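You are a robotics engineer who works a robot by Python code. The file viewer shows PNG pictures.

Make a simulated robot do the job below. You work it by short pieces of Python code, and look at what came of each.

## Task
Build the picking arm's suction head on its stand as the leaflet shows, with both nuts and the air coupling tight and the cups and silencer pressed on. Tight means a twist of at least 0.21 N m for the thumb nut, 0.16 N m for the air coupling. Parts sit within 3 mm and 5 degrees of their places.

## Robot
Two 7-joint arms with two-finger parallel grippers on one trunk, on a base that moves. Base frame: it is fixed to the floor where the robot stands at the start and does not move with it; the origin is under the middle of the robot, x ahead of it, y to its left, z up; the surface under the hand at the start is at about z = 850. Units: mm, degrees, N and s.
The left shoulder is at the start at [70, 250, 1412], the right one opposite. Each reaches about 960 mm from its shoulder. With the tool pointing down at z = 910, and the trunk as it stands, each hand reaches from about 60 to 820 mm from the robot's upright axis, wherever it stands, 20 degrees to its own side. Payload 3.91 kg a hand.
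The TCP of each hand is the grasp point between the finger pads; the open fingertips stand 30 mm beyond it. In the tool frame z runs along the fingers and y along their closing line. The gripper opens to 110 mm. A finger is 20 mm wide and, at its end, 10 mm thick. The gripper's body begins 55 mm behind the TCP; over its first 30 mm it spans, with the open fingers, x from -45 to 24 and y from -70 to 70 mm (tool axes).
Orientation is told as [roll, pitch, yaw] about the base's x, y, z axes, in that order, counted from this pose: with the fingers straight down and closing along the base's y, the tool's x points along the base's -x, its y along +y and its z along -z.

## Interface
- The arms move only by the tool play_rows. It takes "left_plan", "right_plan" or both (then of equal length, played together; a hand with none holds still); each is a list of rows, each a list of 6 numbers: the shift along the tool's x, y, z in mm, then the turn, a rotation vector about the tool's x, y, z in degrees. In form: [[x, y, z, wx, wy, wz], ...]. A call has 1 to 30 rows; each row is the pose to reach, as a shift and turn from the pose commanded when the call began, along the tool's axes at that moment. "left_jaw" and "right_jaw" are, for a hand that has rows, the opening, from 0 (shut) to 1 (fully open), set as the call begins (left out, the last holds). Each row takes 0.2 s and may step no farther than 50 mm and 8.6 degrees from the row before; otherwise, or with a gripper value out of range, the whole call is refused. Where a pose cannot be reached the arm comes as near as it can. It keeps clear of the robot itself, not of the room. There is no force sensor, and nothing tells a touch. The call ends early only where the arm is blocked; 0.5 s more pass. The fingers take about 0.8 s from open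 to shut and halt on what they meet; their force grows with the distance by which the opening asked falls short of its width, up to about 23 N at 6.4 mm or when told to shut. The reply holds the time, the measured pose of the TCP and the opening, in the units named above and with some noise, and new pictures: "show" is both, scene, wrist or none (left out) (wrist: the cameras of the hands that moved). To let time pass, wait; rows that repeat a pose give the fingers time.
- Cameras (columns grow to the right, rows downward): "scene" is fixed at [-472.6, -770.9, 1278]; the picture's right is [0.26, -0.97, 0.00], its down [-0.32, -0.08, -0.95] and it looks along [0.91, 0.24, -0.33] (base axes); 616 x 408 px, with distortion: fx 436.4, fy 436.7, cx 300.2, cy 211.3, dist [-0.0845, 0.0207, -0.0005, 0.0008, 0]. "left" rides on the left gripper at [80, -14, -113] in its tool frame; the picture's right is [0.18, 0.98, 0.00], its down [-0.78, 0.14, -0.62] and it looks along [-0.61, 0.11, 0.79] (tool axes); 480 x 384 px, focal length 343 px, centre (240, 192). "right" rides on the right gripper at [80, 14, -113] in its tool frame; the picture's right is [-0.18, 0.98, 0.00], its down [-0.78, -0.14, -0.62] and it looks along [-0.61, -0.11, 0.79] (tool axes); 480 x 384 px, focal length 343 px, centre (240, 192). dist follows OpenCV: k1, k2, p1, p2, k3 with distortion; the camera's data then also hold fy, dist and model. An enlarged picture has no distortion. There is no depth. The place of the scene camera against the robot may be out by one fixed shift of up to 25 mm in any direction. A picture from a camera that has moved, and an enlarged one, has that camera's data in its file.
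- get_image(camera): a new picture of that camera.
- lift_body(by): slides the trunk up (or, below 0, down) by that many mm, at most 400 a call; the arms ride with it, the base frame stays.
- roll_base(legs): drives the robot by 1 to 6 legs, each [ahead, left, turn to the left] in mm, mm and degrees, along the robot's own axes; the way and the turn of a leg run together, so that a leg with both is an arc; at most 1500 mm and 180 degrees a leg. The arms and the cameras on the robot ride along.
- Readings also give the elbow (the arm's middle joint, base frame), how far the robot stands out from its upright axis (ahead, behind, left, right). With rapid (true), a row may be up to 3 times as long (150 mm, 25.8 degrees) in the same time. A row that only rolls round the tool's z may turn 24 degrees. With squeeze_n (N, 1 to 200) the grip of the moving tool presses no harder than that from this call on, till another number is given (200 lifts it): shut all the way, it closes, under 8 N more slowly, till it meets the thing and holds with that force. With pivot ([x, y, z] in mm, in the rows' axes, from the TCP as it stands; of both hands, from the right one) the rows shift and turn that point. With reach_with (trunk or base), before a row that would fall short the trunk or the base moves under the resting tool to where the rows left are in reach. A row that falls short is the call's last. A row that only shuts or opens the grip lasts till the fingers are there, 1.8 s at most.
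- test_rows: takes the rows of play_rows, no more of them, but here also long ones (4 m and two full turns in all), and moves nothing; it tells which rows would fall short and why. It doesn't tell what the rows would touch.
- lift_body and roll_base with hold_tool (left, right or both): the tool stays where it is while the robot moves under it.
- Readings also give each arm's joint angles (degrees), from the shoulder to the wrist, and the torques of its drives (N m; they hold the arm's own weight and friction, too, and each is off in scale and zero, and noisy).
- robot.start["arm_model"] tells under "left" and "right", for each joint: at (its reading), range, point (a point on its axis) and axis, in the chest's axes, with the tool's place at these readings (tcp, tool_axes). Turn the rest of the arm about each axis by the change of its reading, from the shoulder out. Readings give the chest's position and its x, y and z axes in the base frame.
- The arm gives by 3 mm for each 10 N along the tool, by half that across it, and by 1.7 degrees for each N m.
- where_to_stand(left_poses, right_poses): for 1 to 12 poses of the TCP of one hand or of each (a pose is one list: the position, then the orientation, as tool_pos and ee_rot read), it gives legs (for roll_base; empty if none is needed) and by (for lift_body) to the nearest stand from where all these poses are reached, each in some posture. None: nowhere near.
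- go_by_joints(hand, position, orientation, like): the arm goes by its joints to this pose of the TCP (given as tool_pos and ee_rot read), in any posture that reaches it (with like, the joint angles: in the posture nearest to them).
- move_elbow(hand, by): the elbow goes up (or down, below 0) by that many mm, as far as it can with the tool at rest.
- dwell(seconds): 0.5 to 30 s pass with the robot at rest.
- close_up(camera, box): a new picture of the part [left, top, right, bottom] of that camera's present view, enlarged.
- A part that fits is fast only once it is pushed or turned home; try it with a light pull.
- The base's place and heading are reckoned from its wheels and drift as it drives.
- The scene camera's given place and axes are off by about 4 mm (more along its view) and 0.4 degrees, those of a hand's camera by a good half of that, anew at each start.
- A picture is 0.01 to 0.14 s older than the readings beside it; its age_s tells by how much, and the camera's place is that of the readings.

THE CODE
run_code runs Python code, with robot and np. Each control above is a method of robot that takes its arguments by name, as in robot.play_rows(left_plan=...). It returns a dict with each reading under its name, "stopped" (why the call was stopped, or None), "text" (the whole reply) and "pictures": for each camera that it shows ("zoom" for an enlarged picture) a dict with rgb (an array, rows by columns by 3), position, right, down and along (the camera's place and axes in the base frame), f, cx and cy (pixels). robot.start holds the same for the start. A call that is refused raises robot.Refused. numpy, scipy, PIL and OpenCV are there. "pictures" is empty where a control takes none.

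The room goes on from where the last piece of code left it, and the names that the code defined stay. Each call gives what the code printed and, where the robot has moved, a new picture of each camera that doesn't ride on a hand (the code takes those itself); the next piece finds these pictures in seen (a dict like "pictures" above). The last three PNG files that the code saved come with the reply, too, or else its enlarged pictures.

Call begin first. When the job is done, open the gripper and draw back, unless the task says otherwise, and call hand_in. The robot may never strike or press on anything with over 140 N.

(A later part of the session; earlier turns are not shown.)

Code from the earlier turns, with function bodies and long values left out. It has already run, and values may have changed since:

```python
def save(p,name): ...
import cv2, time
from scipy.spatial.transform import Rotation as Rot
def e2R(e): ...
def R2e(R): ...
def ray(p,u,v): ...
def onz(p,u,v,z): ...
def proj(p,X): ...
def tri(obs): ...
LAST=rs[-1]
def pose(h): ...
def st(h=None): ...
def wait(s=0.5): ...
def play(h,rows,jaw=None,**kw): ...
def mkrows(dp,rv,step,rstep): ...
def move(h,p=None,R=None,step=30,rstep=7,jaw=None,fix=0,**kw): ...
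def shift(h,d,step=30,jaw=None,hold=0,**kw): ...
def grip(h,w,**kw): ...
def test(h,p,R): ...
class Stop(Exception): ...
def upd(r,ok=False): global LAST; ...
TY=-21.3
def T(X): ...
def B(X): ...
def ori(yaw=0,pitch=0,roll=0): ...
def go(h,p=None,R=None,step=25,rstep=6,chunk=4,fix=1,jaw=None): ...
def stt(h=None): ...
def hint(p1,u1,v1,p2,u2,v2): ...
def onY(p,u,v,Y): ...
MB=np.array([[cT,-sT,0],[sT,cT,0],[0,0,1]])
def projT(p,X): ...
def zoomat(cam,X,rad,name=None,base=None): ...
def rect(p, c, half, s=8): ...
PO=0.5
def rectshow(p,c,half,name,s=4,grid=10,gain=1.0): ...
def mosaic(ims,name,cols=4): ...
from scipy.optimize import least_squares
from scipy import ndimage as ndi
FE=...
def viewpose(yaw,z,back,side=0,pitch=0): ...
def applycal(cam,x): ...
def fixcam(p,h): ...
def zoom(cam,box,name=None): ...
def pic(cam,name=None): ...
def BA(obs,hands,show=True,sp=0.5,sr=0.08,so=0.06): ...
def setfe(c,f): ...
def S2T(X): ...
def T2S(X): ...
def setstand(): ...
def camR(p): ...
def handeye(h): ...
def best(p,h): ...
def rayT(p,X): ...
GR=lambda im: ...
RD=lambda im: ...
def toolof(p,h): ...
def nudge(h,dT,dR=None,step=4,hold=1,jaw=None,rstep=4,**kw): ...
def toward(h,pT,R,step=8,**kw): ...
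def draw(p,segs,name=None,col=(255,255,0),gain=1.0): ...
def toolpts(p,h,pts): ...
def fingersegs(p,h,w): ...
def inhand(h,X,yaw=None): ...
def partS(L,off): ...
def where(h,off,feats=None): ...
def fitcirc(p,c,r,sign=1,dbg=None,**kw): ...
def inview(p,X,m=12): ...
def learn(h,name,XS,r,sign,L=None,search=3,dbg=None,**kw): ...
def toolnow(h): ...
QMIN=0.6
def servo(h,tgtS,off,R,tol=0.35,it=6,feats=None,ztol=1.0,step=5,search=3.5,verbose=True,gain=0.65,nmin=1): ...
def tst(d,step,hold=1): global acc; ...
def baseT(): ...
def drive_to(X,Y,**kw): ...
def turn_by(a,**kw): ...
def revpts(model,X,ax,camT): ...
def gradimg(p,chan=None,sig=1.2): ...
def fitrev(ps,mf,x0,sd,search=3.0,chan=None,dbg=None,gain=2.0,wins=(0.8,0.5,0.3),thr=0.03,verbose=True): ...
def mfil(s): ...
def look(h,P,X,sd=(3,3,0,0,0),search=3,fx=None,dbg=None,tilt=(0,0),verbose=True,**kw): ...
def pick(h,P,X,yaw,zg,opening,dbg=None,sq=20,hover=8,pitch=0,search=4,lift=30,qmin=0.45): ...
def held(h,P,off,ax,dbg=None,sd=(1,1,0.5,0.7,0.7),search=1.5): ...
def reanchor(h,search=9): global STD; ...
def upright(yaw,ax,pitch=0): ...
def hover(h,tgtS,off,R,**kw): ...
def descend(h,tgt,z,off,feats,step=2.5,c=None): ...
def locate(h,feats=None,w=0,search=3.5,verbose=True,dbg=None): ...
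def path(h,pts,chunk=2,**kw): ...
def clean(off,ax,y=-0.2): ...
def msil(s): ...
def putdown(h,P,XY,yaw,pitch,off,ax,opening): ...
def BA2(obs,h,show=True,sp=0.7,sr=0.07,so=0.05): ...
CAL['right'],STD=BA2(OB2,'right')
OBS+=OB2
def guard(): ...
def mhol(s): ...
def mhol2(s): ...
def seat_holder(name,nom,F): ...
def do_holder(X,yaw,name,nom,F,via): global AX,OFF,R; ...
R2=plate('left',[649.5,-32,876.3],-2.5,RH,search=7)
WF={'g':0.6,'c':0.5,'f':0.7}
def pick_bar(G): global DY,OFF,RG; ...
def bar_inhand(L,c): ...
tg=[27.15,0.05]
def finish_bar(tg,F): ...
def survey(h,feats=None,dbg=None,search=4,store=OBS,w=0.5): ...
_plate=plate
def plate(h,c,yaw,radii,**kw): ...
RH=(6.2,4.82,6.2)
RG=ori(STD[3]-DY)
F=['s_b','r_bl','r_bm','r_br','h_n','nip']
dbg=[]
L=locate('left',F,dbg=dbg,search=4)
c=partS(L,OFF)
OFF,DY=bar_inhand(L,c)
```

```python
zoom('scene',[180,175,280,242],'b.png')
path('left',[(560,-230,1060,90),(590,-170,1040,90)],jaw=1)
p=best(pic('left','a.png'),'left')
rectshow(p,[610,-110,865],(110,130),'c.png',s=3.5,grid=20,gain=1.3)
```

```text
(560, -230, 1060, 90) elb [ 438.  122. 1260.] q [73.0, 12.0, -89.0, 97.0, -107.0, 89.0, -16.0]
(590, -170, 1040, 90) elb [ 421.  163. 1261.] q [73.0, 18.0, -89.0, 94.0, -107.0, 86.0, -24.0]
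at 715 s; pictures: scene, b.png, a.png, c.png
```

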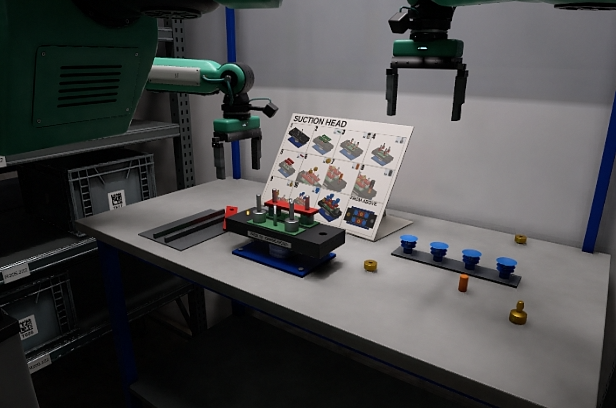

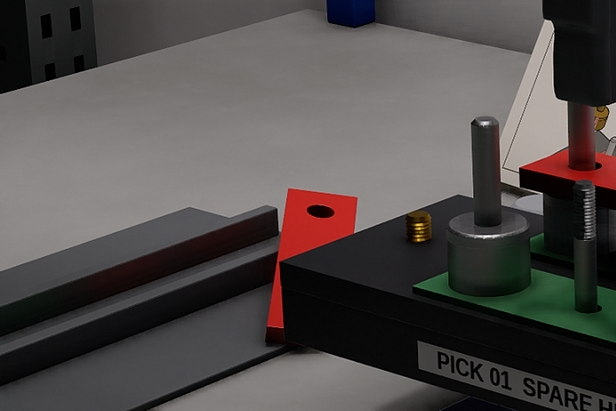

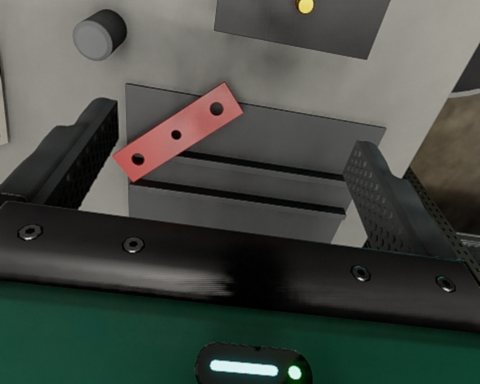

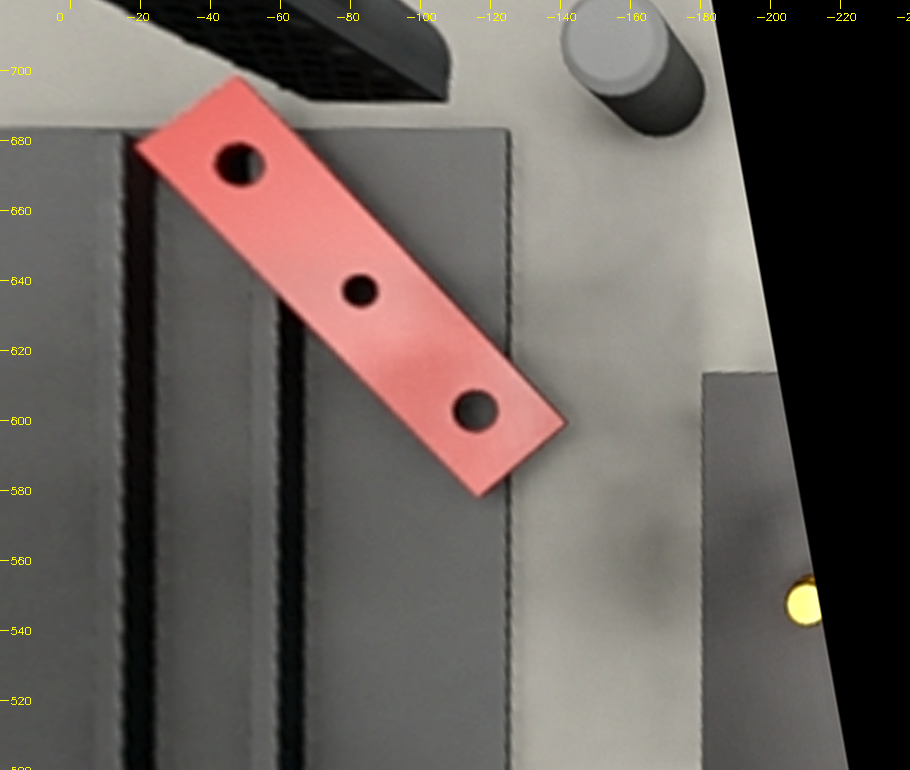

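```python
def barmodel(Lh=64.0,W=16.0):
    P=[];N=[]
    for s_ in (1,-1):
        for t in np.linspace(-Lh+3,Lh-3,30): P.append([s_*W,t,0]); N.append([s_,0,0])
        for t in np.linspace(-W+3,W-3,8): P.append([t,s_*Lh,0]); N.append([0,s_,0])
    for y,r_ in ((-45,6.25),(0,4.9),(45,6.25)):
        for a in np.linspace(0,2*np.pi,24,endpoint=False): P.append([r_*np.cos(a),y+r_*np.sin(a),0]); N.append([-np.cos(a),-np.sin(a),0])
    return np.array(P,float),np.array(N,float)
def fitbar(ps,x0,wins=(2,1,0.6,0.35),dbg=None,Lh=None,sd=(5,5,5,10,10,10)):
    x=np.array(list(x0)+[Lh or 64.0],float); x0=x.copy(); sd=np.array(list(sd)+[1e-3 if Lh else 2])
    G=[gradimg(p,lambda im:im[...,0]) for p in ps]
    def W(x):
        P,N=barmodel(x[6]); Rm=Rot.from_euler('yxz',x[3:6],degrees=True).as_matrix(); return P@Rm.T+x[:3],N@Rm.T,np.cross([0,0,1],N)@Rm.T
    for w in wins:
        P,N,Tn=W(x); E=[]
        for p,(gx,gy) in zip(ps,G):
            uv=projT(p,P)-PO; t=projT(p,P+.1*Tn)-PO-uv; n=np.stack([-t[:,1],t[:,0]],1); n/=np.linalg.norm(n,axis=1)[:,None]
            k=p['f']/((B(x[:3])-p['position'])@p['along']); tt=np.arange(-w*k,w*k+.01,0.25); U=uv[:,None]+tt[None,:,None]*n[:,None]
            v=np.abs(ndi.map_coordinates(gx,[U[...,1],U[...,0]],order=1)*n[:,:1]+ndi.map_coordinates(gy,[U[...,1],U[...,0]],order=1)*n[:,1:])
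            j=v.argmax(1); E.append((uv+tt[j][:,None]*n,n,(v.max(1)>0.05)&(j>0)&(j<len(tt)-1),k))
        rs=lambda x:[((projT(p,W(x)[0])-PO-e)*n).sum(1)/k for p,(e,n,ok,k) in zip(ps,E)]
        x=least_squares(lambda x:np.r_[np.concatenate([r[e[2]] for r,e in zip(rs(x),E)])/0.15,(x-x0)/sd],x,loss='cauchy').x
    R_=rs(x); print('bar',x,'q',[round(((np.abs(r)<0.2)&e[2]).mean(),2) for r,e in zip(R_,E)])
    if dbg is not None:
        for p,r,e in zip(ps,R_,E):
            im=np.asarray(p['rgb']).astype(np.uint8).copy()
            for u_,g_ in zip(projT(p,W(x)[0])-PO,(np.abs(r)<0.2)&e[2]): cv2.circle(im,(int(round(u_[0])),int(round(u_[1]))),1,(0,255,0) if g_ else (0,0,255),-1)
            dbg.append(im)
    return x,Rot.from_euler('yxz',x[3:6],degrees=True).as_matrix()
pts2=[(227,83),(243,113),(132,181),(113,156),(217,108.5),(176,134.5),(138,159)]
P3=np.array([[16,-64,0],[-16,-64,0],[-16,64,0],[16,64,0],[0,-45,0],[0,0,0],[0,45,0]],float)
f=lambda x:(projT(p,P3@Rot.from_euler('yxz',x[3:6],degrees=True).as_matrix().T+x[:3])-np.array(pts2)-0.5).ravel()
s=least_squares(f,[637,-82,872,0,10,-45]); print(s.x,np.abs(s.fun).max())
zb=best(zoomat('left',s.x[:3],62),'left'); dbg=[]
xb,Rb=fitbar([zb],s.x,dbg=dbg); mosaic(dbg,'a.png'); print(Rb)
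print(np.array([[16,-64,-8],[-16,-64,-8],[-16,64,-8],[16,64,-8]])@Rb.T+xb[:3])
```

```text
[635.51 -83.63 865.64   8.26  12.17 -50.96] 1.4546529969371562
bar [636.23 -85.69 869.53   9.83   9.41 -49.37  63.89] q [np.float64(0.84)]
[[ 0.66  0.75 -0.01]
 [-0.73  0.64 -0.23]
 [-0.17  0.16  0.97]]
[[ 599.   -136.61  848.6 ]
 [ 577.79 -113.26  853.98]
 [ 673.63  -31.03  874.91]
 [ 694.84  -54.38  869.52]]
at 715 s; pictures: a.png
```

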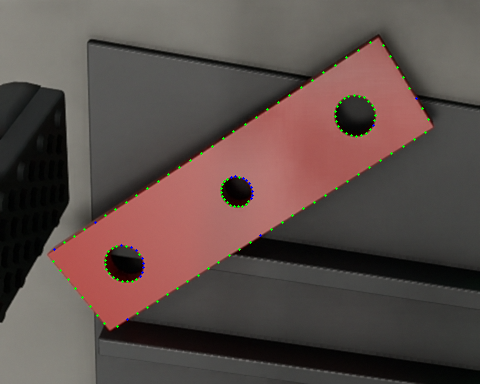

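```python
def bartool(Rb): return MB@np.c_[-Rb[:,1],-Rb[:,0],-Rb[:,2]]
Rt=bartool(Rb); print(R2e(Rt)-[0,0,TY],np.linalg.det(Rt))
go('left',B(xb[:3]+Rb[:,2]*90),Rt,chunk=2,fix=0,jaw=42/110); stt('left')
toward('left',xb[:3]+Rb[:,2]*45,Rt)
def seebar(x,dbg=None,**kw):
    z=best(zoomat('left',x[:3],70),'left'); x,Rb=fitbar([z],x[:6],dbg=dbg,Lh=63.9,**kw); tp,tR=toolof(z,'left')
    off=tR.T@B(x[:3]-tp); rel=Rot.from_matrix(tR.T@bartool(Rb)).as_rotvec(degrees=True); print(' off',off,'rel rot',rel)
    return x,Rb,tp,tR,off
dbg=[]; xb,Rb,tp,tR,off=seebar(xb,dbg); mosaic(dbg,'a.png'); stt('left')
zoom('scene',[180,165,280,232],'b.png');
```

```text
[ 9.83 -9.41 40.63] 0.9999999999999997
left T [ 635.42 -107.96  959.3 ] [ 9.6 -9.5 40.5] w 42.3 q [74.1, 14.7, -102.0, 80.3, -110.8, 83.3, -77.5] elbT [ 432.  141. 1265.]
bar [637.06 -86.37 870.03  10.08   9.27 -49.37  63.9 ] q [np.float64(0.64)]
 off [-1.34 -0.65 42.03] rel rot [-0.48  0.2   0.06]
left T [634.37 -96.45 910.9 ] [ 9.7 -9.5 40.7] w 42.3 q [70.7, 14.4, -103.8, 76.3, -113.2, 79.1, -78.9] elbT [ 426.  135. 1241.]
at 720 s; pictures: scene, a.png, b.png
```

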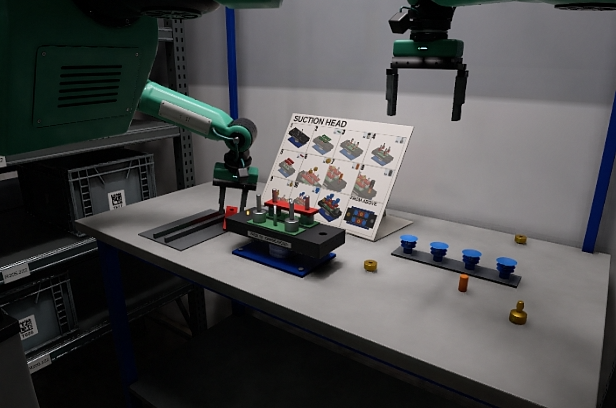

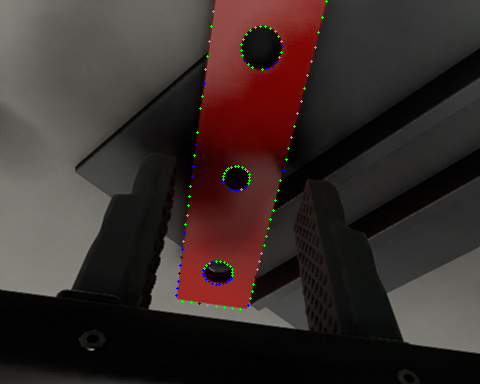

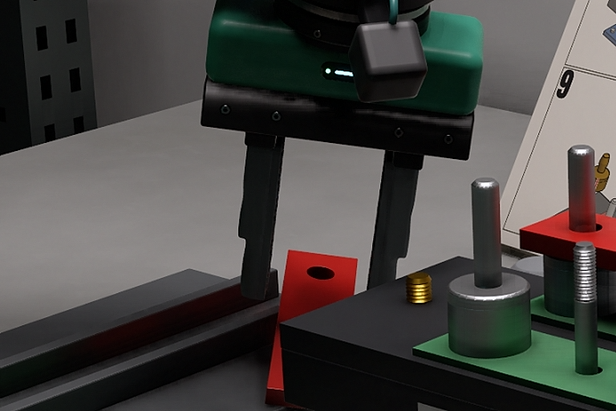

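```python
grip('left',39)
nudge('left',xb[:3]+Rb[:,2]*23.5-tp,step=4)
xb,Rb,tp,tR,off=seebar(xb)
if abs(off[2]-23.3)>1.0: nudge('left',T(tR@np.array([off[0]*.5,off[1]*.5,off[2]-23.3]))); xb,Rb,tp,tR,off=seebar(xb)
grip('left',0,squeeze_n=200); wait(0.5); print(LAST['left_width'])
xb,Rb,tp,tR,off=seebar(xb)
def barheld(off,dbg=None):
    tp,tR=toolnow('left'); Rm=np.c_[-T(tR[:,1]),-T(tR[:,0]),-T(tR[:,2])]
    return seebar(np.r_[tp+T(tR@off),Rot.from_matrix(Rm).as_euler('yxz',degrees=True)],dbg,wins=(1.2,0.6,0.35))
nudge('left',[0,0,25],step=4); print(LAST['left_width'])
xb,Rb,tp,tR,off=barheld(off)
go('left',B([620,-60,925]),ori(89),step=10,rstep=4,fix=0); wait(2); print(LAST['left_width'])
dbg=[]; xb,Rb,tp,tR,off=barheld(off,dbg); mosaic(dbg,'a.png')
zoom('scene',[170,165,270,232],'b.png');
```

```text
bar [637.11 -86.03 869.39  14.16   9.32 -49.36  63.9 ] q [np.float64(0.6)]
 off [ 0.52  0.82 24.76] rel rot [-4.42  0.3   0.06]
bar [636.67 -86.12 870.    14.24   8.98 -49.3   63.9 ] q [np.float64(0.55)]
 off [ 0.69  0.72 22.93] rel rot [-4.47  0.52  0.14]
31.7
bar [637.17 -87.77 869.96  12.83   8.76 -49.57  63.9 ] q [np.float64(0.53)]
 off [ 0.44 -0.25 22.99] rel rot [-3.06  0.74  0.29]
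31.7
bar [637.   -85.55 894.43  12.15   8.58 -49.38  63.9 ] q [np.float64(0.57)]
 off [ 0.5  -0.18 23.02] rel rot [-2.34  0.87  0.19]
31.7
bar [620.4  -61.15 901.8   -2.04  -0.95  -1.17  63.9 ] q [np.float64(0.51)]
 off [ 0.76 -0.03 22.39] rel rot [ 2.11  1.12 -0.04]
at 731 s; pictures: scene, a.png, b.png
```

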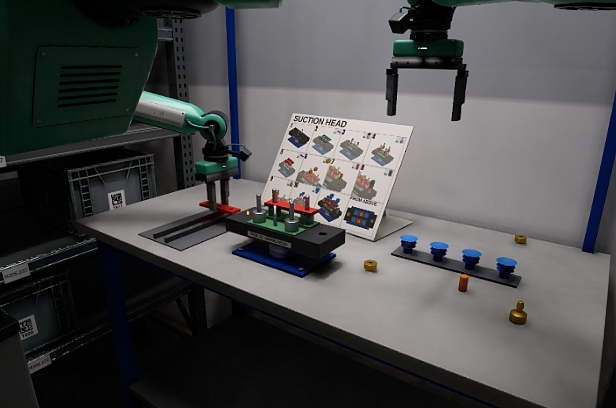

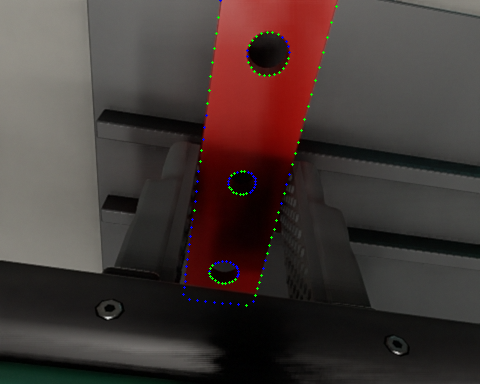

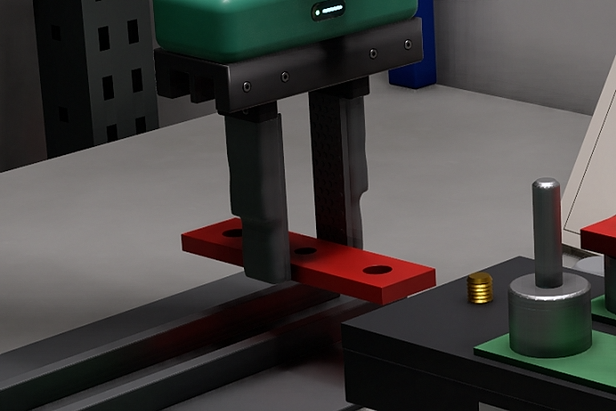

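```python
go('left',B([620,-35.5,915]),ori(90),step=10,fix=0)
tp,tR=toolnow('left'); nudge('left',[620-tp[0],-35.5-tp[1],876.6+22.8-tp[2]],step=3)
grip('left',42); wait(0.5)
nudge('left',[0,0,25],step=6)
xb,Rb,tp,tR,off=seebar(np.array([620,-35.5,876.3,0,0,0]),sd=(5,5,1,0.05,0.05,5))
nudge('left',xb[:3]+[0,0,17]-tp,ori(90+xb[5])@tR.T,step=5)
xb,Rb,tp,tR,off=seebar(xb,sd=(5,5,1,0.05,0.05,5))
grip('left',0,squeeze_n=200); wait(0.5); print(LAST['left_width'])
nudge('left',[0,0,25],step=5); print(LAST['left_width'])
def barheld(off,dbg=None):
    tp,tR=toolnow('left'); Rm=np.c_[-T(tR[:,1]),-T(tR[:,0]),-T(tR[:,2])]
    return seebar(np.r_[tp+T(tR@off),Rot.from_matrix(Rm).as_euler('yxz',degrees=True)],dbg,wins=(1.2,0.6,0.35),sd=(3,3,1,0.05,1,1))
xb,Rb,tp,tR,off=barheld(off)
RG=ori(90+STD[3])
def carry(h,p,R,wmin,**kw):
    go(h,p,R,step=15,chunk=4,fix=0,**kw)
    if LAST[h+'_width']<wmin: raise Stop('lost the part')
carry('left',B([620,-60,980]),RG,30); carry('left',B([600,-110,1040]),RG,30)
dbg=[]; xb,Rb,tp,tR,off=barheld(off,dbg); mosaic(dbg,'a.png'); stt('left')
```

```text
bar [621.68 -35.79 875.17   0.01   0.01  -0.04  63.9 ] q [np.float64(0.62)]
 off [ 0.65  0.52 48.1 ] rel rot [-0.06 -0.09  0.51]
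bar [621.14 -35.92 875.62   0.01   0.52  -0.05  63.9 ] q [np.float64(0.59)]
 off [-0.31 -0.23 16.93] rel rot [ 0.05 -0.48  0.06]
31.7
31.7
bar [621.28 -34.58 898.97   0.24   0.36  -0.11  63.9 ] q [np.float64(0.45)]
 off [-0.33 -0.23 17.17] rel rot [ 0.   -0.29  0.16]
Traceback (most recent call last):
  File "code95", line 19, in <module>
    carry('left',B([620,-60,980]),RG,30); carry('left',B([600,-110,1040]),RG,30)
    ~~~~~^^^^^^^^^^^^^^^^^^^^^^^^^^^^^^^
  File "code95", line 18, in carry
    if LAST[h+'_width']<wmin: raise Stop('lost the part')
                              ^^^^^^^^^^^^^^^^^^^^^^^^^^^
Stop: lost the part
at 742 s; pictures: scene, 2348_zoom.png, 2351_zoom.png, 2357_zoom.png
```

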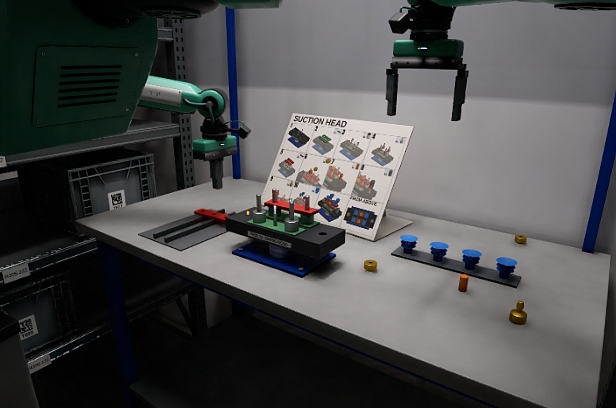

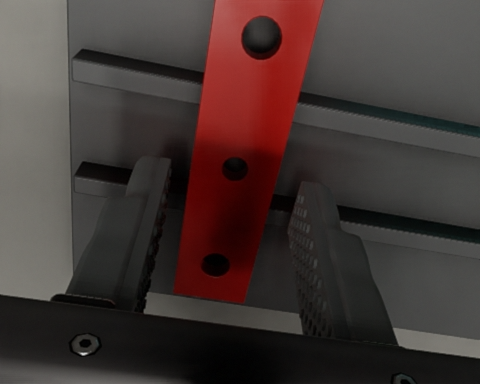

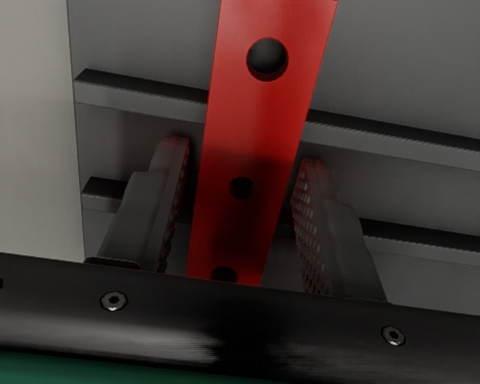

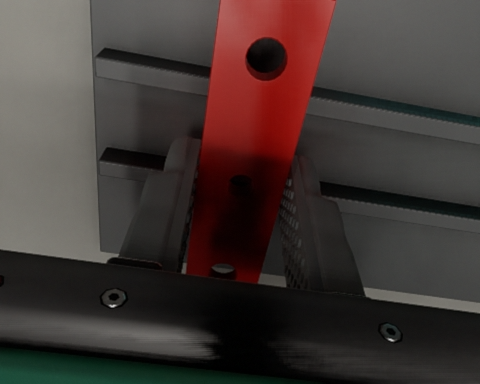

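```python
print(LAST['text'])
zoom('scene',[170,180,260,240],'b.png')
path('left',[(615,-110,1010,90)],jaw=1)
p=best(pic('left','a.png'),'left')
rectshow(p,[610,-60,870],(100,110),'c.png',s=3.5,grid=20,gain=1.3)
```

```text
time: 741.9
left_tool_pos: [554.6, -282.3, 980.3]
left_ee_rot: [0.0, -0.1, 68.1]
left_width: 0.1
left_joint angles: [69.8, 27.7, -91.5, 89.2, -108.2, 79.1, -36.9]
left_joint torques: [24.16, -0.31, 9.71, 2.91, 0.02, 0.04, -0.09]
left_elbow: [438.2, 64.9, 1247.7]
right_tool_pos: [361.9, -784.5, 1201.3]
right_ee_rot: [0.0, 0.1, -21.0]
right_width: 109.6
right_joint angles: [86.5, 74.7, -83.1, 111.5, 90.4, -93.6, 46.2]
right_joint torques: [14.76, 0.28, 10.0, -0.04, -0.02, 0.01, 0.03]
right_elbow: [15.0, -921.6, 1369.9]
left joints allow a turn about the tool's z of: [130.0, -240.0]
trunk travel left (down, up): [-811.0, 129.0]
robot x, y, heading: [-50.9, -264.3, -11.5]
stands out: [654.0, 290.0, 488.0, 706.0]
chest position: [-45.4, -267.9, 1375.0]
chest axes: [[0.9798, -0.1997, -0.0037], [0.1997, 0.9799, 0.0013], [0.0033, -0.002, 1.0]]
(615, -110, 1010, 90) elb [ 403.  194. 1256.] q [72.0, 23.0, -91.0, 91.0, -107.0, 82.0, -31.0]
at 743 s; pictures: scene, b.png, a.png, c.png
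```

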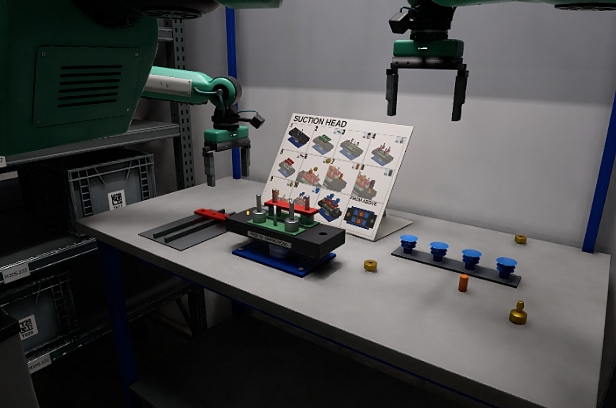

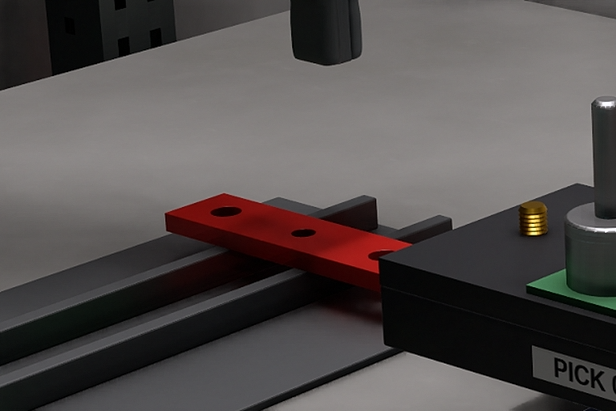

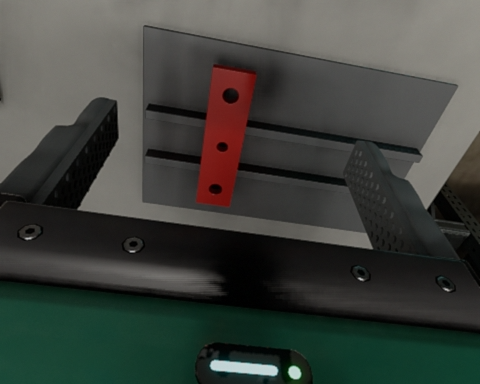

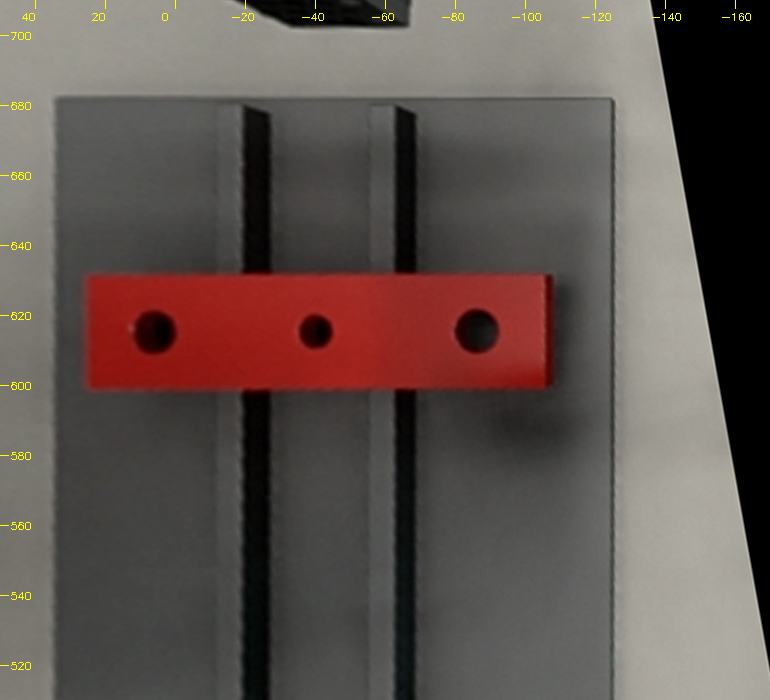

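```python
go('left',B([615.5,-40,935]),ori(90),chunk=3,fix=0,jaw=44/110)
xb,Rb,tp,tR,off=seebar(np.array([615.5,-42.5,876.3,0,0,0]),sd=(5,5,1,0.05,0.05,5),wins=(3,2,1,0.5))
nudge('left',xb[:3]+[0,0,18]-tp,ori(90+xb[5])@tR.T,step=5)
xb,Rb,tp,tR,off=seebar(xb,sd=(5,5,1,0.05,0.05,5))
grip('left',0,squeeze_n=200); wait(1.0); print(LAST['left_width'])
xb,Rb,tp,tR,off=barheld(off)
for i in range(7):
    nudge('left',[0,0,9],step=3); print(i,LAST['left_width'],LAST['left_joint torques'])
    if LAST['left_width']<30: break
    xb,Rb,tp,tR,off=barheld(off)
pic('left','a.png'); zoom('scene',[170,150,270,217],'b.png');
```

```text
bar [615.96 -44.32 876.18  -0.     0.02   0.11  63.9 ] q [np.float64(0.59)]
 off [ 4.28 -1.87 58.77] rel rot [-0.01 -0.15 -0.19]
bar [615.61 -43.45 876.84  -0.     0.36   0.08  63.9 ] q [np.float64(0.58)]
 off [ 0.22  1.22 18.5 ] rel rot [-0.05 -0.49 -0.06]
31.7
bar [617.45 -42.62 875.28   0.1    0.85  -0.02  63.9 ] q [np.float64(0.55)]
 off [-0.46 -0.17 19.4 ] rel rot [-0.   -0.93  0.01]
0 31.7 [25.02, 0.43, 8.02, 4.37, -0.07, -0.05, -0.04]
bar [618.22 -42.66 883.65   0.12   0.52  -0.01  63.9 ] q [np.float64(0.57)]
 off [-0.52 -0.21 19.47] rel rot [ 0.   -0.52 -0.03]
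1 31.7 [25.07, 0.43, 9.65, 3.87, 0.04, -0.09, -0.1]
bar [617.51 -43.34 893.95   0.23   0.99   0.06  63.9 ] q [np.float64(0.49)]
 off [-0.52 -0.15 19.24] rel rot [-0.   -1.03 -0.07]
2 31.7 [24.81, 0.41, 8.11, 4.19, 0.05, 0.04, -0.09]
bar [619.17 -42.53 902.77   0.14   1.32  -0.11  63.9 ] q [np.float64(0.46)]
 off [-0.47 -0.31 18.68] rel rot [ 0.   -1.39  0.08]
3 31.7 [25.03, 1.47, 9.15, 3.46, -0.06, -0.08, -0.01]
bar [618.79 -42.86 911.96   0.07   0.48  -0.13  63.9 ] q [np.float64(0.47)]
 off [-0.42 -0.25 19.3 ] rel rot [ 0.   -0.42  0.07]
4 31.7 [23.3, 1.46, 8.39, 3.53, -0.1, -0.15, -0.19]
bar [618.41 -42.83 920.85   0.13  -0.06   0.11  63.9 ] q [np.float64(0.52)]
 off [-0.42 -0.13 19.5 ] rel rot [ 0.    0.02 -0.13]
5 31.7 [24.97, 0.99, 9.67, 3.37, 0.11, -0.16, -0.04]
bar [618.1  -42.43 929.67   0.23   0.28   0.12  63.9 ] q [np.float64(0.55)]
 off [-0.46 -0.11 19.53] rel rot [-0.   -0.24 -0.09]
6 31.7 [24.31, 0.43, 9.72, 2.78, -0.07, -0.03, -0.1]
bar [618.38 -43.53 938.8    0.23   0.29   0.12  63.9 ] q [np.float64(0.56)]
 off [-0.45 -0.12 19.5 ] rel rot [-0.   -0.3  -0.08]
at 755 s; pictures: scene, a.png, b.png
```

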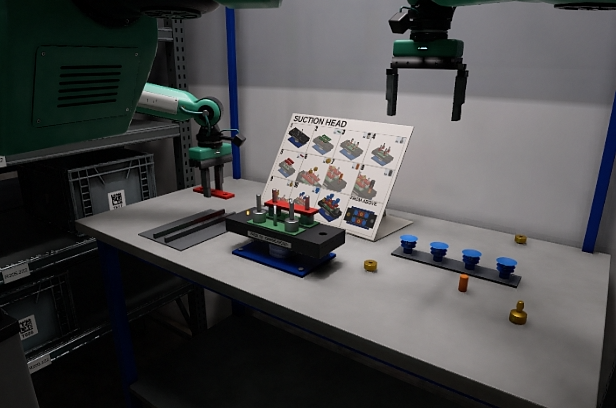

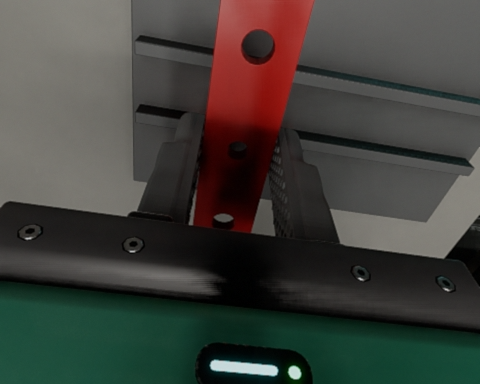

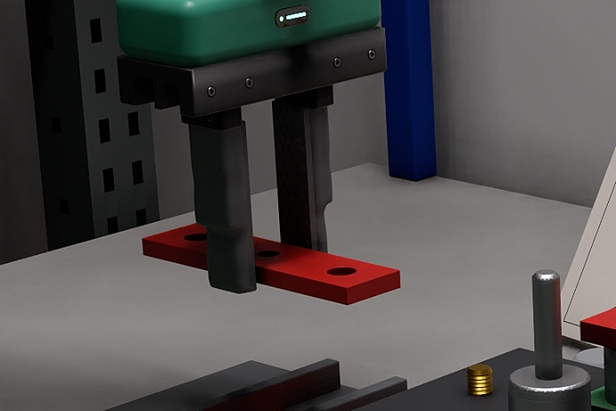

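```python
def slow(h,pT,wmin,step=4,seg=40):
    while True:
        tp=T(pose(h)[0]); d=np.array(pT,float)-tp; n=np.linalg.norm(d)
        if n<2.5: break
        nudge(h,d*min(1,seg/n),step=step,hold=0)
        if LAST[h+'_width']<wmin: raise Stop('lost the part')
        if n<=seg: break
slow('left',[610,-70,1030],30); xb,Rb,tp,tR,off=barheld(off)
slow('left',[560,-170,1035],30); xb,Rb,tp,tR,off=barheld(off)
slow('left',S2T([-27,0,105]),30); stt('left')
OFF=off.copy()
F=['s_b','r_bl','r_bm','r_br','h_n','nip']
dbg=[]; L=locate('left',F,dbg=dbg,search=4); c=partS(L,OFF); print(c); mosaic(dbg,'c.png'); pic('left','a.png');
OFF,DY=bar_inhand(L,c)
```

```text
bar [ 609.59  -68.6  1009.81    0.19    0.38    0.14   63.9 ] q [np.float64(0.57)]
 off [-0.4  -0.12 19.45] rel rot [ 0.   -0.34 -0.09]
bar [ 559.87 -168.28 1015.33    0.18    0.04    0.03   63.9 ] q [np.float64(0.45)]
 off [-0.47 -0.18 19.93] rel rot [-0.    0.02 -0.08]
left T [ 535.58 -325.38 1031.9 ] [ 0.1  0.  89.9] w 31.7 q [70.6, -0.1, -91.6, 89.7, -109.5, 88.3, -9.5] elbT [ 452.   35. 1241.]
loc left ['s_b', 'r_bl', 'r_bm'] maxerr 0.14 toolS [-25.53  -0.18 104.66] rot [ 0.19  0.03 90.14] true-read [-0.22 -0.21  1.14]
[-25.42   0.28  84.73]
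plate [ 535.46 -325.41 1014.12    0.13] n [-45, 0] res 0.00 r [6.18 4.79] q [1. 1.]
bar [-25.43   0.    85.74] yaw 0.3242566844667294 off [-0.19 -0.16 18.67] -89.81410576383095
at 776 s; pictures: scene, c.png, a.png
```

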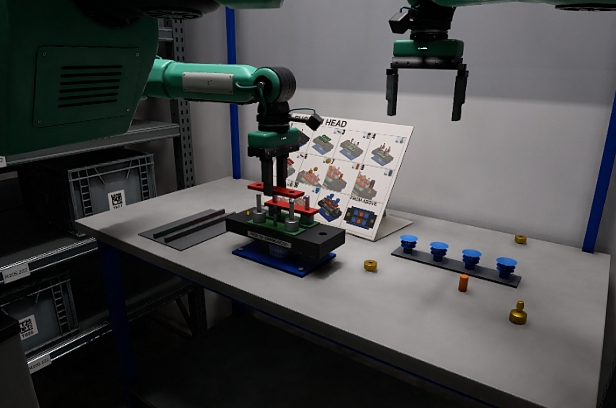

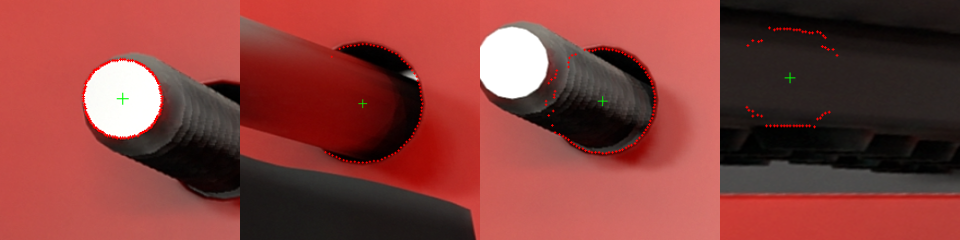

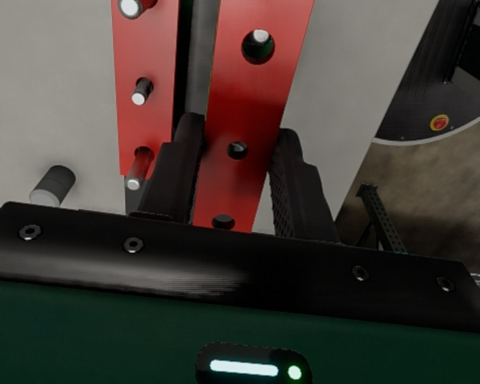

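```python
RG=ori(STD[3]-0.25-DY); tg=[-27.1,0.05]; F=['s_b','r_bl','r_bm','r_br']
L=servo('left',tg+[75.7],OFF,RG,feats=F,tol=0.45,it=5,step=3)
L,c=descend('left',tg,68,OFF,F,c=L['c'])
o2,_=bar_inhand(L,c)
if c[2]>70 or abs(o2[2]-OFF[2])>1: raise Stop('caught')
L=finish_bar([-27,0],F)
```

```text
part [-25.43   0.01  85.99] rot err [ 0.03 -0.19 -0.57] ['s_b', 'r_bl', 'r_bm'] maxerr 0.13
 part [-28.27  -0.06  75.82] rot err [ 0.07  0.34 -0.1 ] ['s_b', 'r_bl', 'r_bm'] maxerr 0.15
 part [-26.12   0.32  74.77] rot err [-0.08 -0.32 -0.18] ['s_b', 'r_bm'] maxerr 0.16
 part [-27.46  -0.13  76.33] rot err [-0.13  0.15  0.19] ['s_b', 'r_bl', 'r_bm'] maxerr 0.13
 at [-26.72   0.21  67.55] rot [-0.25 -0.06 89.42] ['s_b', 'r_bl'] err 0.14 read-true [0.13 0.08 0.5 ]
plate [ 534.18 -325.23  995.73   -0.59] n [-45, 0] res 0.00 r [6.16 4.8 ] q [1. 1.]
bar [-26.71   0.18  67.34] yaw -0.3938584108911166 off [-0.17 -0.17 18.62] -89.81137596559188
 part [-26.71   0.21  67.54] rot err [-0.05  0.25  0.15] ['s_b', 'r_bl'] maxerr 0.13
 part [-27.71  -0.55  60.13] rot err [-0.1   0.16  0.32] ['s_b', 'r_bm'] maxerr 0.16
 part [-27.86  -0.32  60.69] rot err [-0.15  0.13 -0.21] ['s_b', 'r_bm'] maxerr 0.15
 part [-26.68  -0.27  60.89] rot err [-0.12  0.15 -0.23] ['s_b', 'r_bm'] maxerr 0.16
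 at [-26.82   0.08  51.32] rot [-0.19 -0.1  89.78] ['s_b', 'r_bm'] err 0.18 read-true [ 1.21 -0.13 -1.27]
 at [-26.48   0.33  41.97] rot [-0.16 -0.06 89.82] ['s_b', 'r_bm'] err 0.19 read-true [ 0.66  0.39 -1.52]
 at [-26.24  -0.25  38.18] rot [-0.12 -0.14 89.78] ['s_b', 'r_br'] err 0.11 read-true [-0.35  0.48 -0.43]
Traceback (most recent call last):
  File "code99", line 7, in <module>
    L=finish_bar([-27,0],F)
  File "code89", line 10, in finish_bar
    if c[2]>35.5: raise Stop('bar caught')
                  ^^^^^^^^^^^^^^^^^^^^^^^^
Stop: bar caught
at 785 s; pictures: scene, b.png
```

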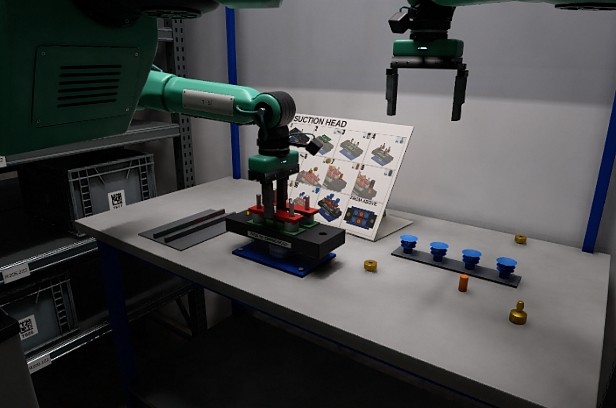

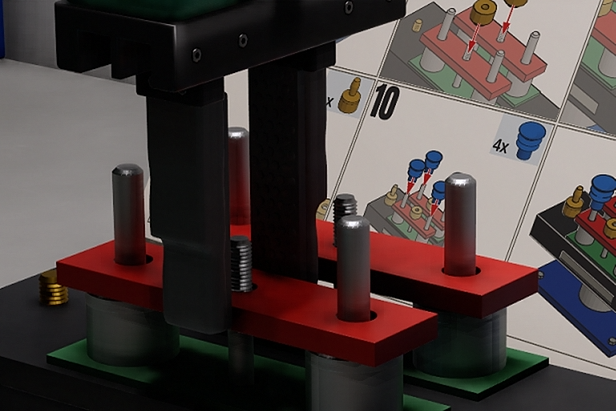

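```python
print(LAST['text']); r=wait(1); print(r['left_tool_pos'],r['left_joint torques'])
L,c=where('left',OFF,F+['s_f'])
pic('left','a.png'); zoom('scene',[245,195,315,242],'b.png'); zoomat('left',S2T([-27,-35,38]),35,'c.png');
```

```text
time: 785.4
left_tool_pos: [379.4, -497.2, 984.8]
left_ee_rot: [-0.2, -0.1, 68.3]
left_width: 31.7
left_joint angles: [67.5, -0.6, -94.8, 86.4, -112.6, 84.4, -11.0]
left_joint torques: [18.42, -2.2, 5.63, 3.46, -0.09, -0.16, -0.13]
left_elbow: [425.4, -131.8, 1217.8]
right_tool_pos: [362.8, -783.9, 1199.6]
right_ee_rot: [0.0, 0.0, -21.1]
right_width: 109.6
right_joint angles: [86.6, 74.6, -83.1, 111.5, 90.3, -93.6, 46.3]
right_joint torques: [13.73, 0.34, 9.69, -0.5, -0.07, 0.01, -0.04]
right_elbow: [19.0, -921.8, 1373.4]
left joints allow a turn about the tool's z of: [160.0, -210.0]
trunk travel left (down, up): [-811.0, 129.0]
robot x, y, heading: [-50.9, -264.3, -11.5]
stands out: [561.0, 290.0, 307.0, 707.0]
chest position: [-46.2, -267.1, 1374.9]
chest axes: [[0.9798, -0.1997, -0.0028], [0.1997, 0.9798, 0.002], [0.0023, -0.0025, 1.0]]
[379.4, -497.2, 984.8] [19.28, -3.04, 5.84, 3.05, -0.19, -0.16, -0.18]
 at [-26.25  -0.31  38.29] rot [-0.06 -0.13 89.76] ['s_b', 'r_br', 's_f'] err 0.10 read-true [-0.36  0.53 -0.54]
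at 786 s; pictures: scene, a.png, b.png, c.png
```

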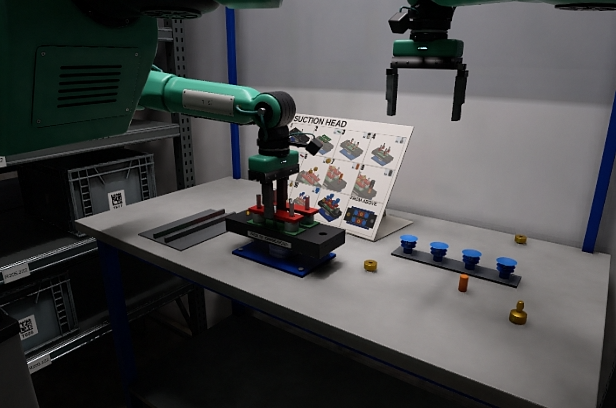

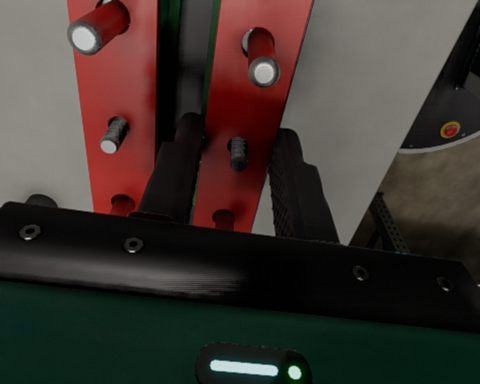

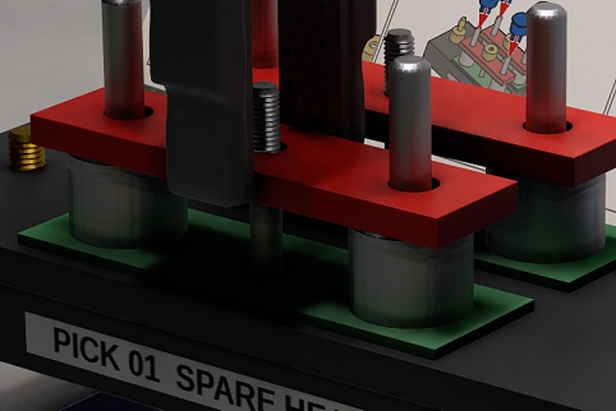

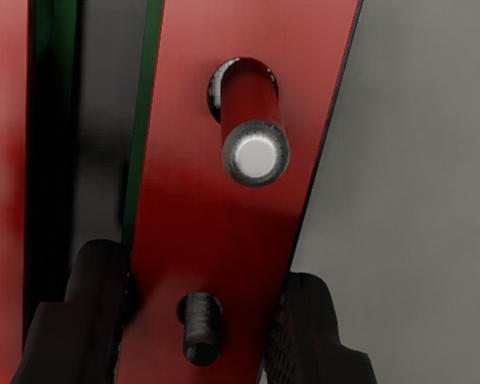

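```python
nudge('left',[-0.5,0,7],step=2); F=['s_b','s_f','r_br','r_bm']
L=servo('left',[-27.15,0,40],OFF,RG,feats=F,tol=0.4,it=4,step=2,ztol=1.5)
L,c=descend('left',[-27.15,0],33.6,OFF,F,c=L['c'],step=1.5); print(LAST['left_joint torques'])
zoom('scene',[245,195,315,242],'b.png');
```

```text
part [-27.63  -0.69  40.88] rot err [-0.08  0.12 -0.32] ['s_b', 's_f'] maxerr 0.07
 part [-27.4    0.12  39.89] rot err [ 0.15 -0.39  0.22] ['s_b', 's_f'] maxerr 0.06
 at [-27.4    0.16  38.3 ] rot [ 0.    0.17 89.24] ['s_b', 's_f', 'r_br'] err 0.08 read-true [ 0.31  0.31 -0.85]
[17.93, -2.0, 6.56, 2.8, -0.1, 0.01, -0.18]
at 789 s; pictures: scene, b.png
```

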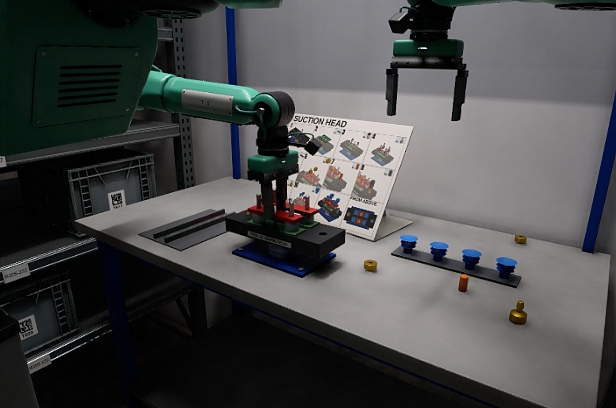

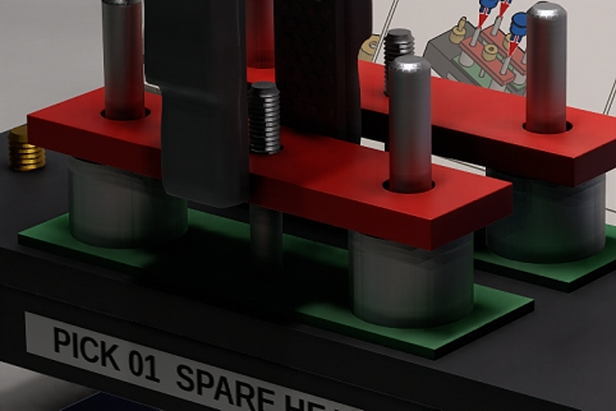

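```python
nudge('left',[0,0,4.3],step=2)
grip('left',37); wait(0.5)
nudge('left',[0,0,60],step=8)
go('left',B(S2T([-8,-25,115])),ori(90+STD[3]),fix=0,jaw=1)
L=locate('left',['s_f','s_b','nip','h_n']); dbg=[]
for X in (-27,27):
    G=plate('left',S2T([X,0,33.3]),STD[3],RH,fx=L['fix'],search=2.5,dbg=dbg); print(T2S(G[:3]),G[3]-STD[3])
mosaic(dbg,'b.png',3); pic('left','a.png'); zoom('scene',[240,185,330,245],'c.png');
```

```text
loc left ['s_f', 's_b'] maxerr 0.01 toolS [ -7.79 -23.79 115.93] rot [ 0.08 -0.19 89.74] true-read [ 0.03 -0.41 -0.29]
plate [ 534.22 -324.9   962.46   -0.74] n [-45, 0, 45] res 0.05 r [6.27 4.84 6.25] q [0.73 0.73 0.72]
[-26.67   0.51  34.08] -0.549952132894295
plate [ 588.17 -326.38  962.5     0.16] n [-45, 0, 45] res 0.01 r [6.2  4.83 6.18] q [0.69 0.84 0.68]
[27.29 -0.8  34.12] 0.3514282207816332
at 795 s; pictures: scene, b.png, a.png, c.png
```

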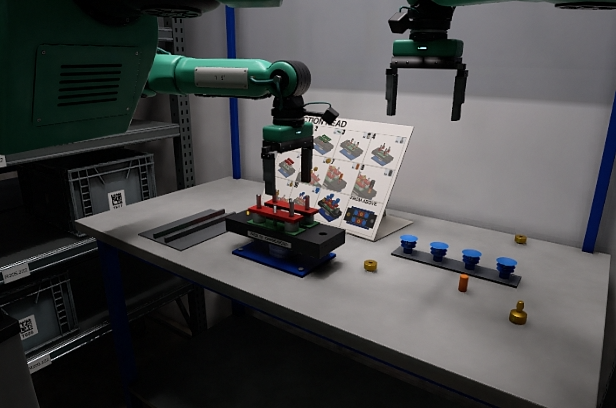

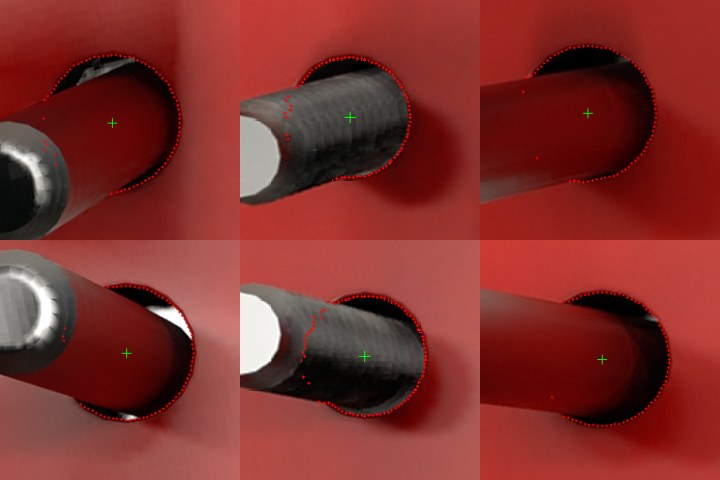

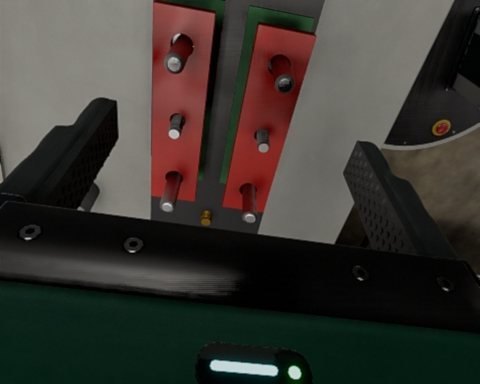

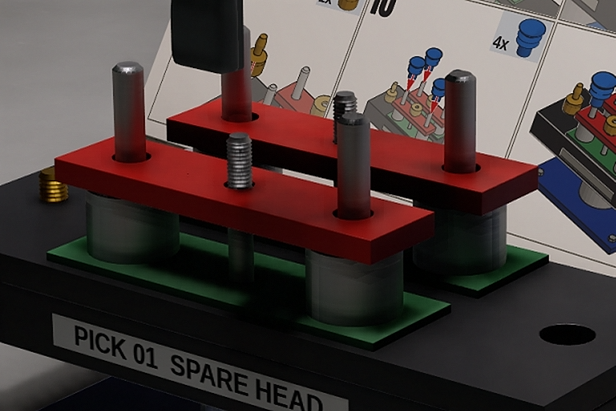

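```python
path('left',[(600,-220,1130,50),(690,-40,1230,0)],chunk=3)
path('right',[(600,-540,1080,0),(600,-520,940,0)],chunk=3,jaw=42/110)
pN=best(zoomat('right',[613,-517,857],20,'a.png'),'right')
zoom('scene',[345,248,395,281],'c.png')
rectshow(pN,[613,-517,864],(22,22),'b.png',s=14,grid=5)
```

```text
(600, -220, 1130, 50) elb [ 451.  123. 1315.] q [81.0, 12.0, -87.0, 92.0, -99.0, 92.0, -60.0]
(690, -40, 1230, 0) elb [ 413.  208. 1376.] q [90.0, 26.0, -83.0, 81.0, -91.0, 97.0, -134.0]
(600, -540, 1080, 0) elb [ 381. -832. 1339.] q [76.0, 69.0, -90.0, 115.0, 80.0, -80.0, 57.0]
(600, -520, 940, 0) elb [ 412. -798. 1288.] q [65.0, 60.0, -97.0, 105.0, 70.0, -66.0, 59.0]
at 805 s; pictures: scene, a.png, c.png, b.png
```

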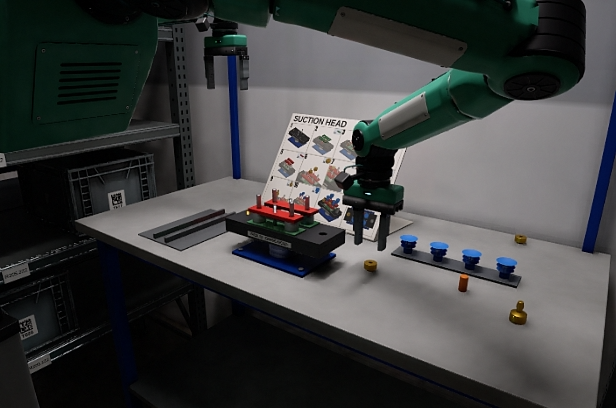

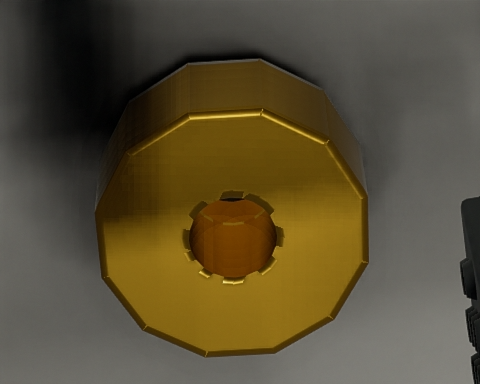

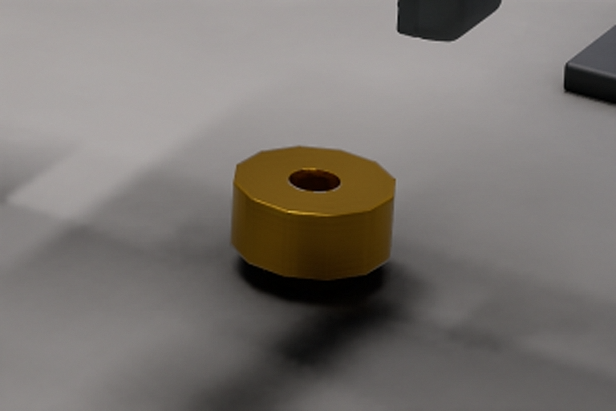

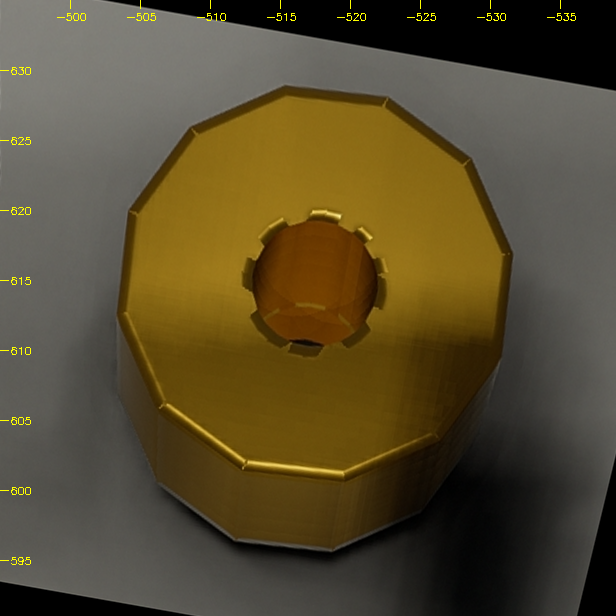

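```python
path('right',[(590,-525,930,10,-20),(575,-525,895,10,-42)],chunk=3)
pN2=best(zoomat('right',[613,-517,857],20,'a.png'),'right')
print(T(pN2['position']))
```

```text
(590, -525, 930, 10, -20) elb [ 372. -828. 1286.] q [59.0, 67.0, -98.0, 115.0, 40.0, -54.0, 67.0]
(575, -525, 895, 10, -42) elb [ 340. -836. 1252.] q [44.0, 67.0, -96.0, 116.0, -5.0, -49.0, 96.0]
[ 437.7  -535.23  924.79]
at 808 s; pictures: scene, a.png
```

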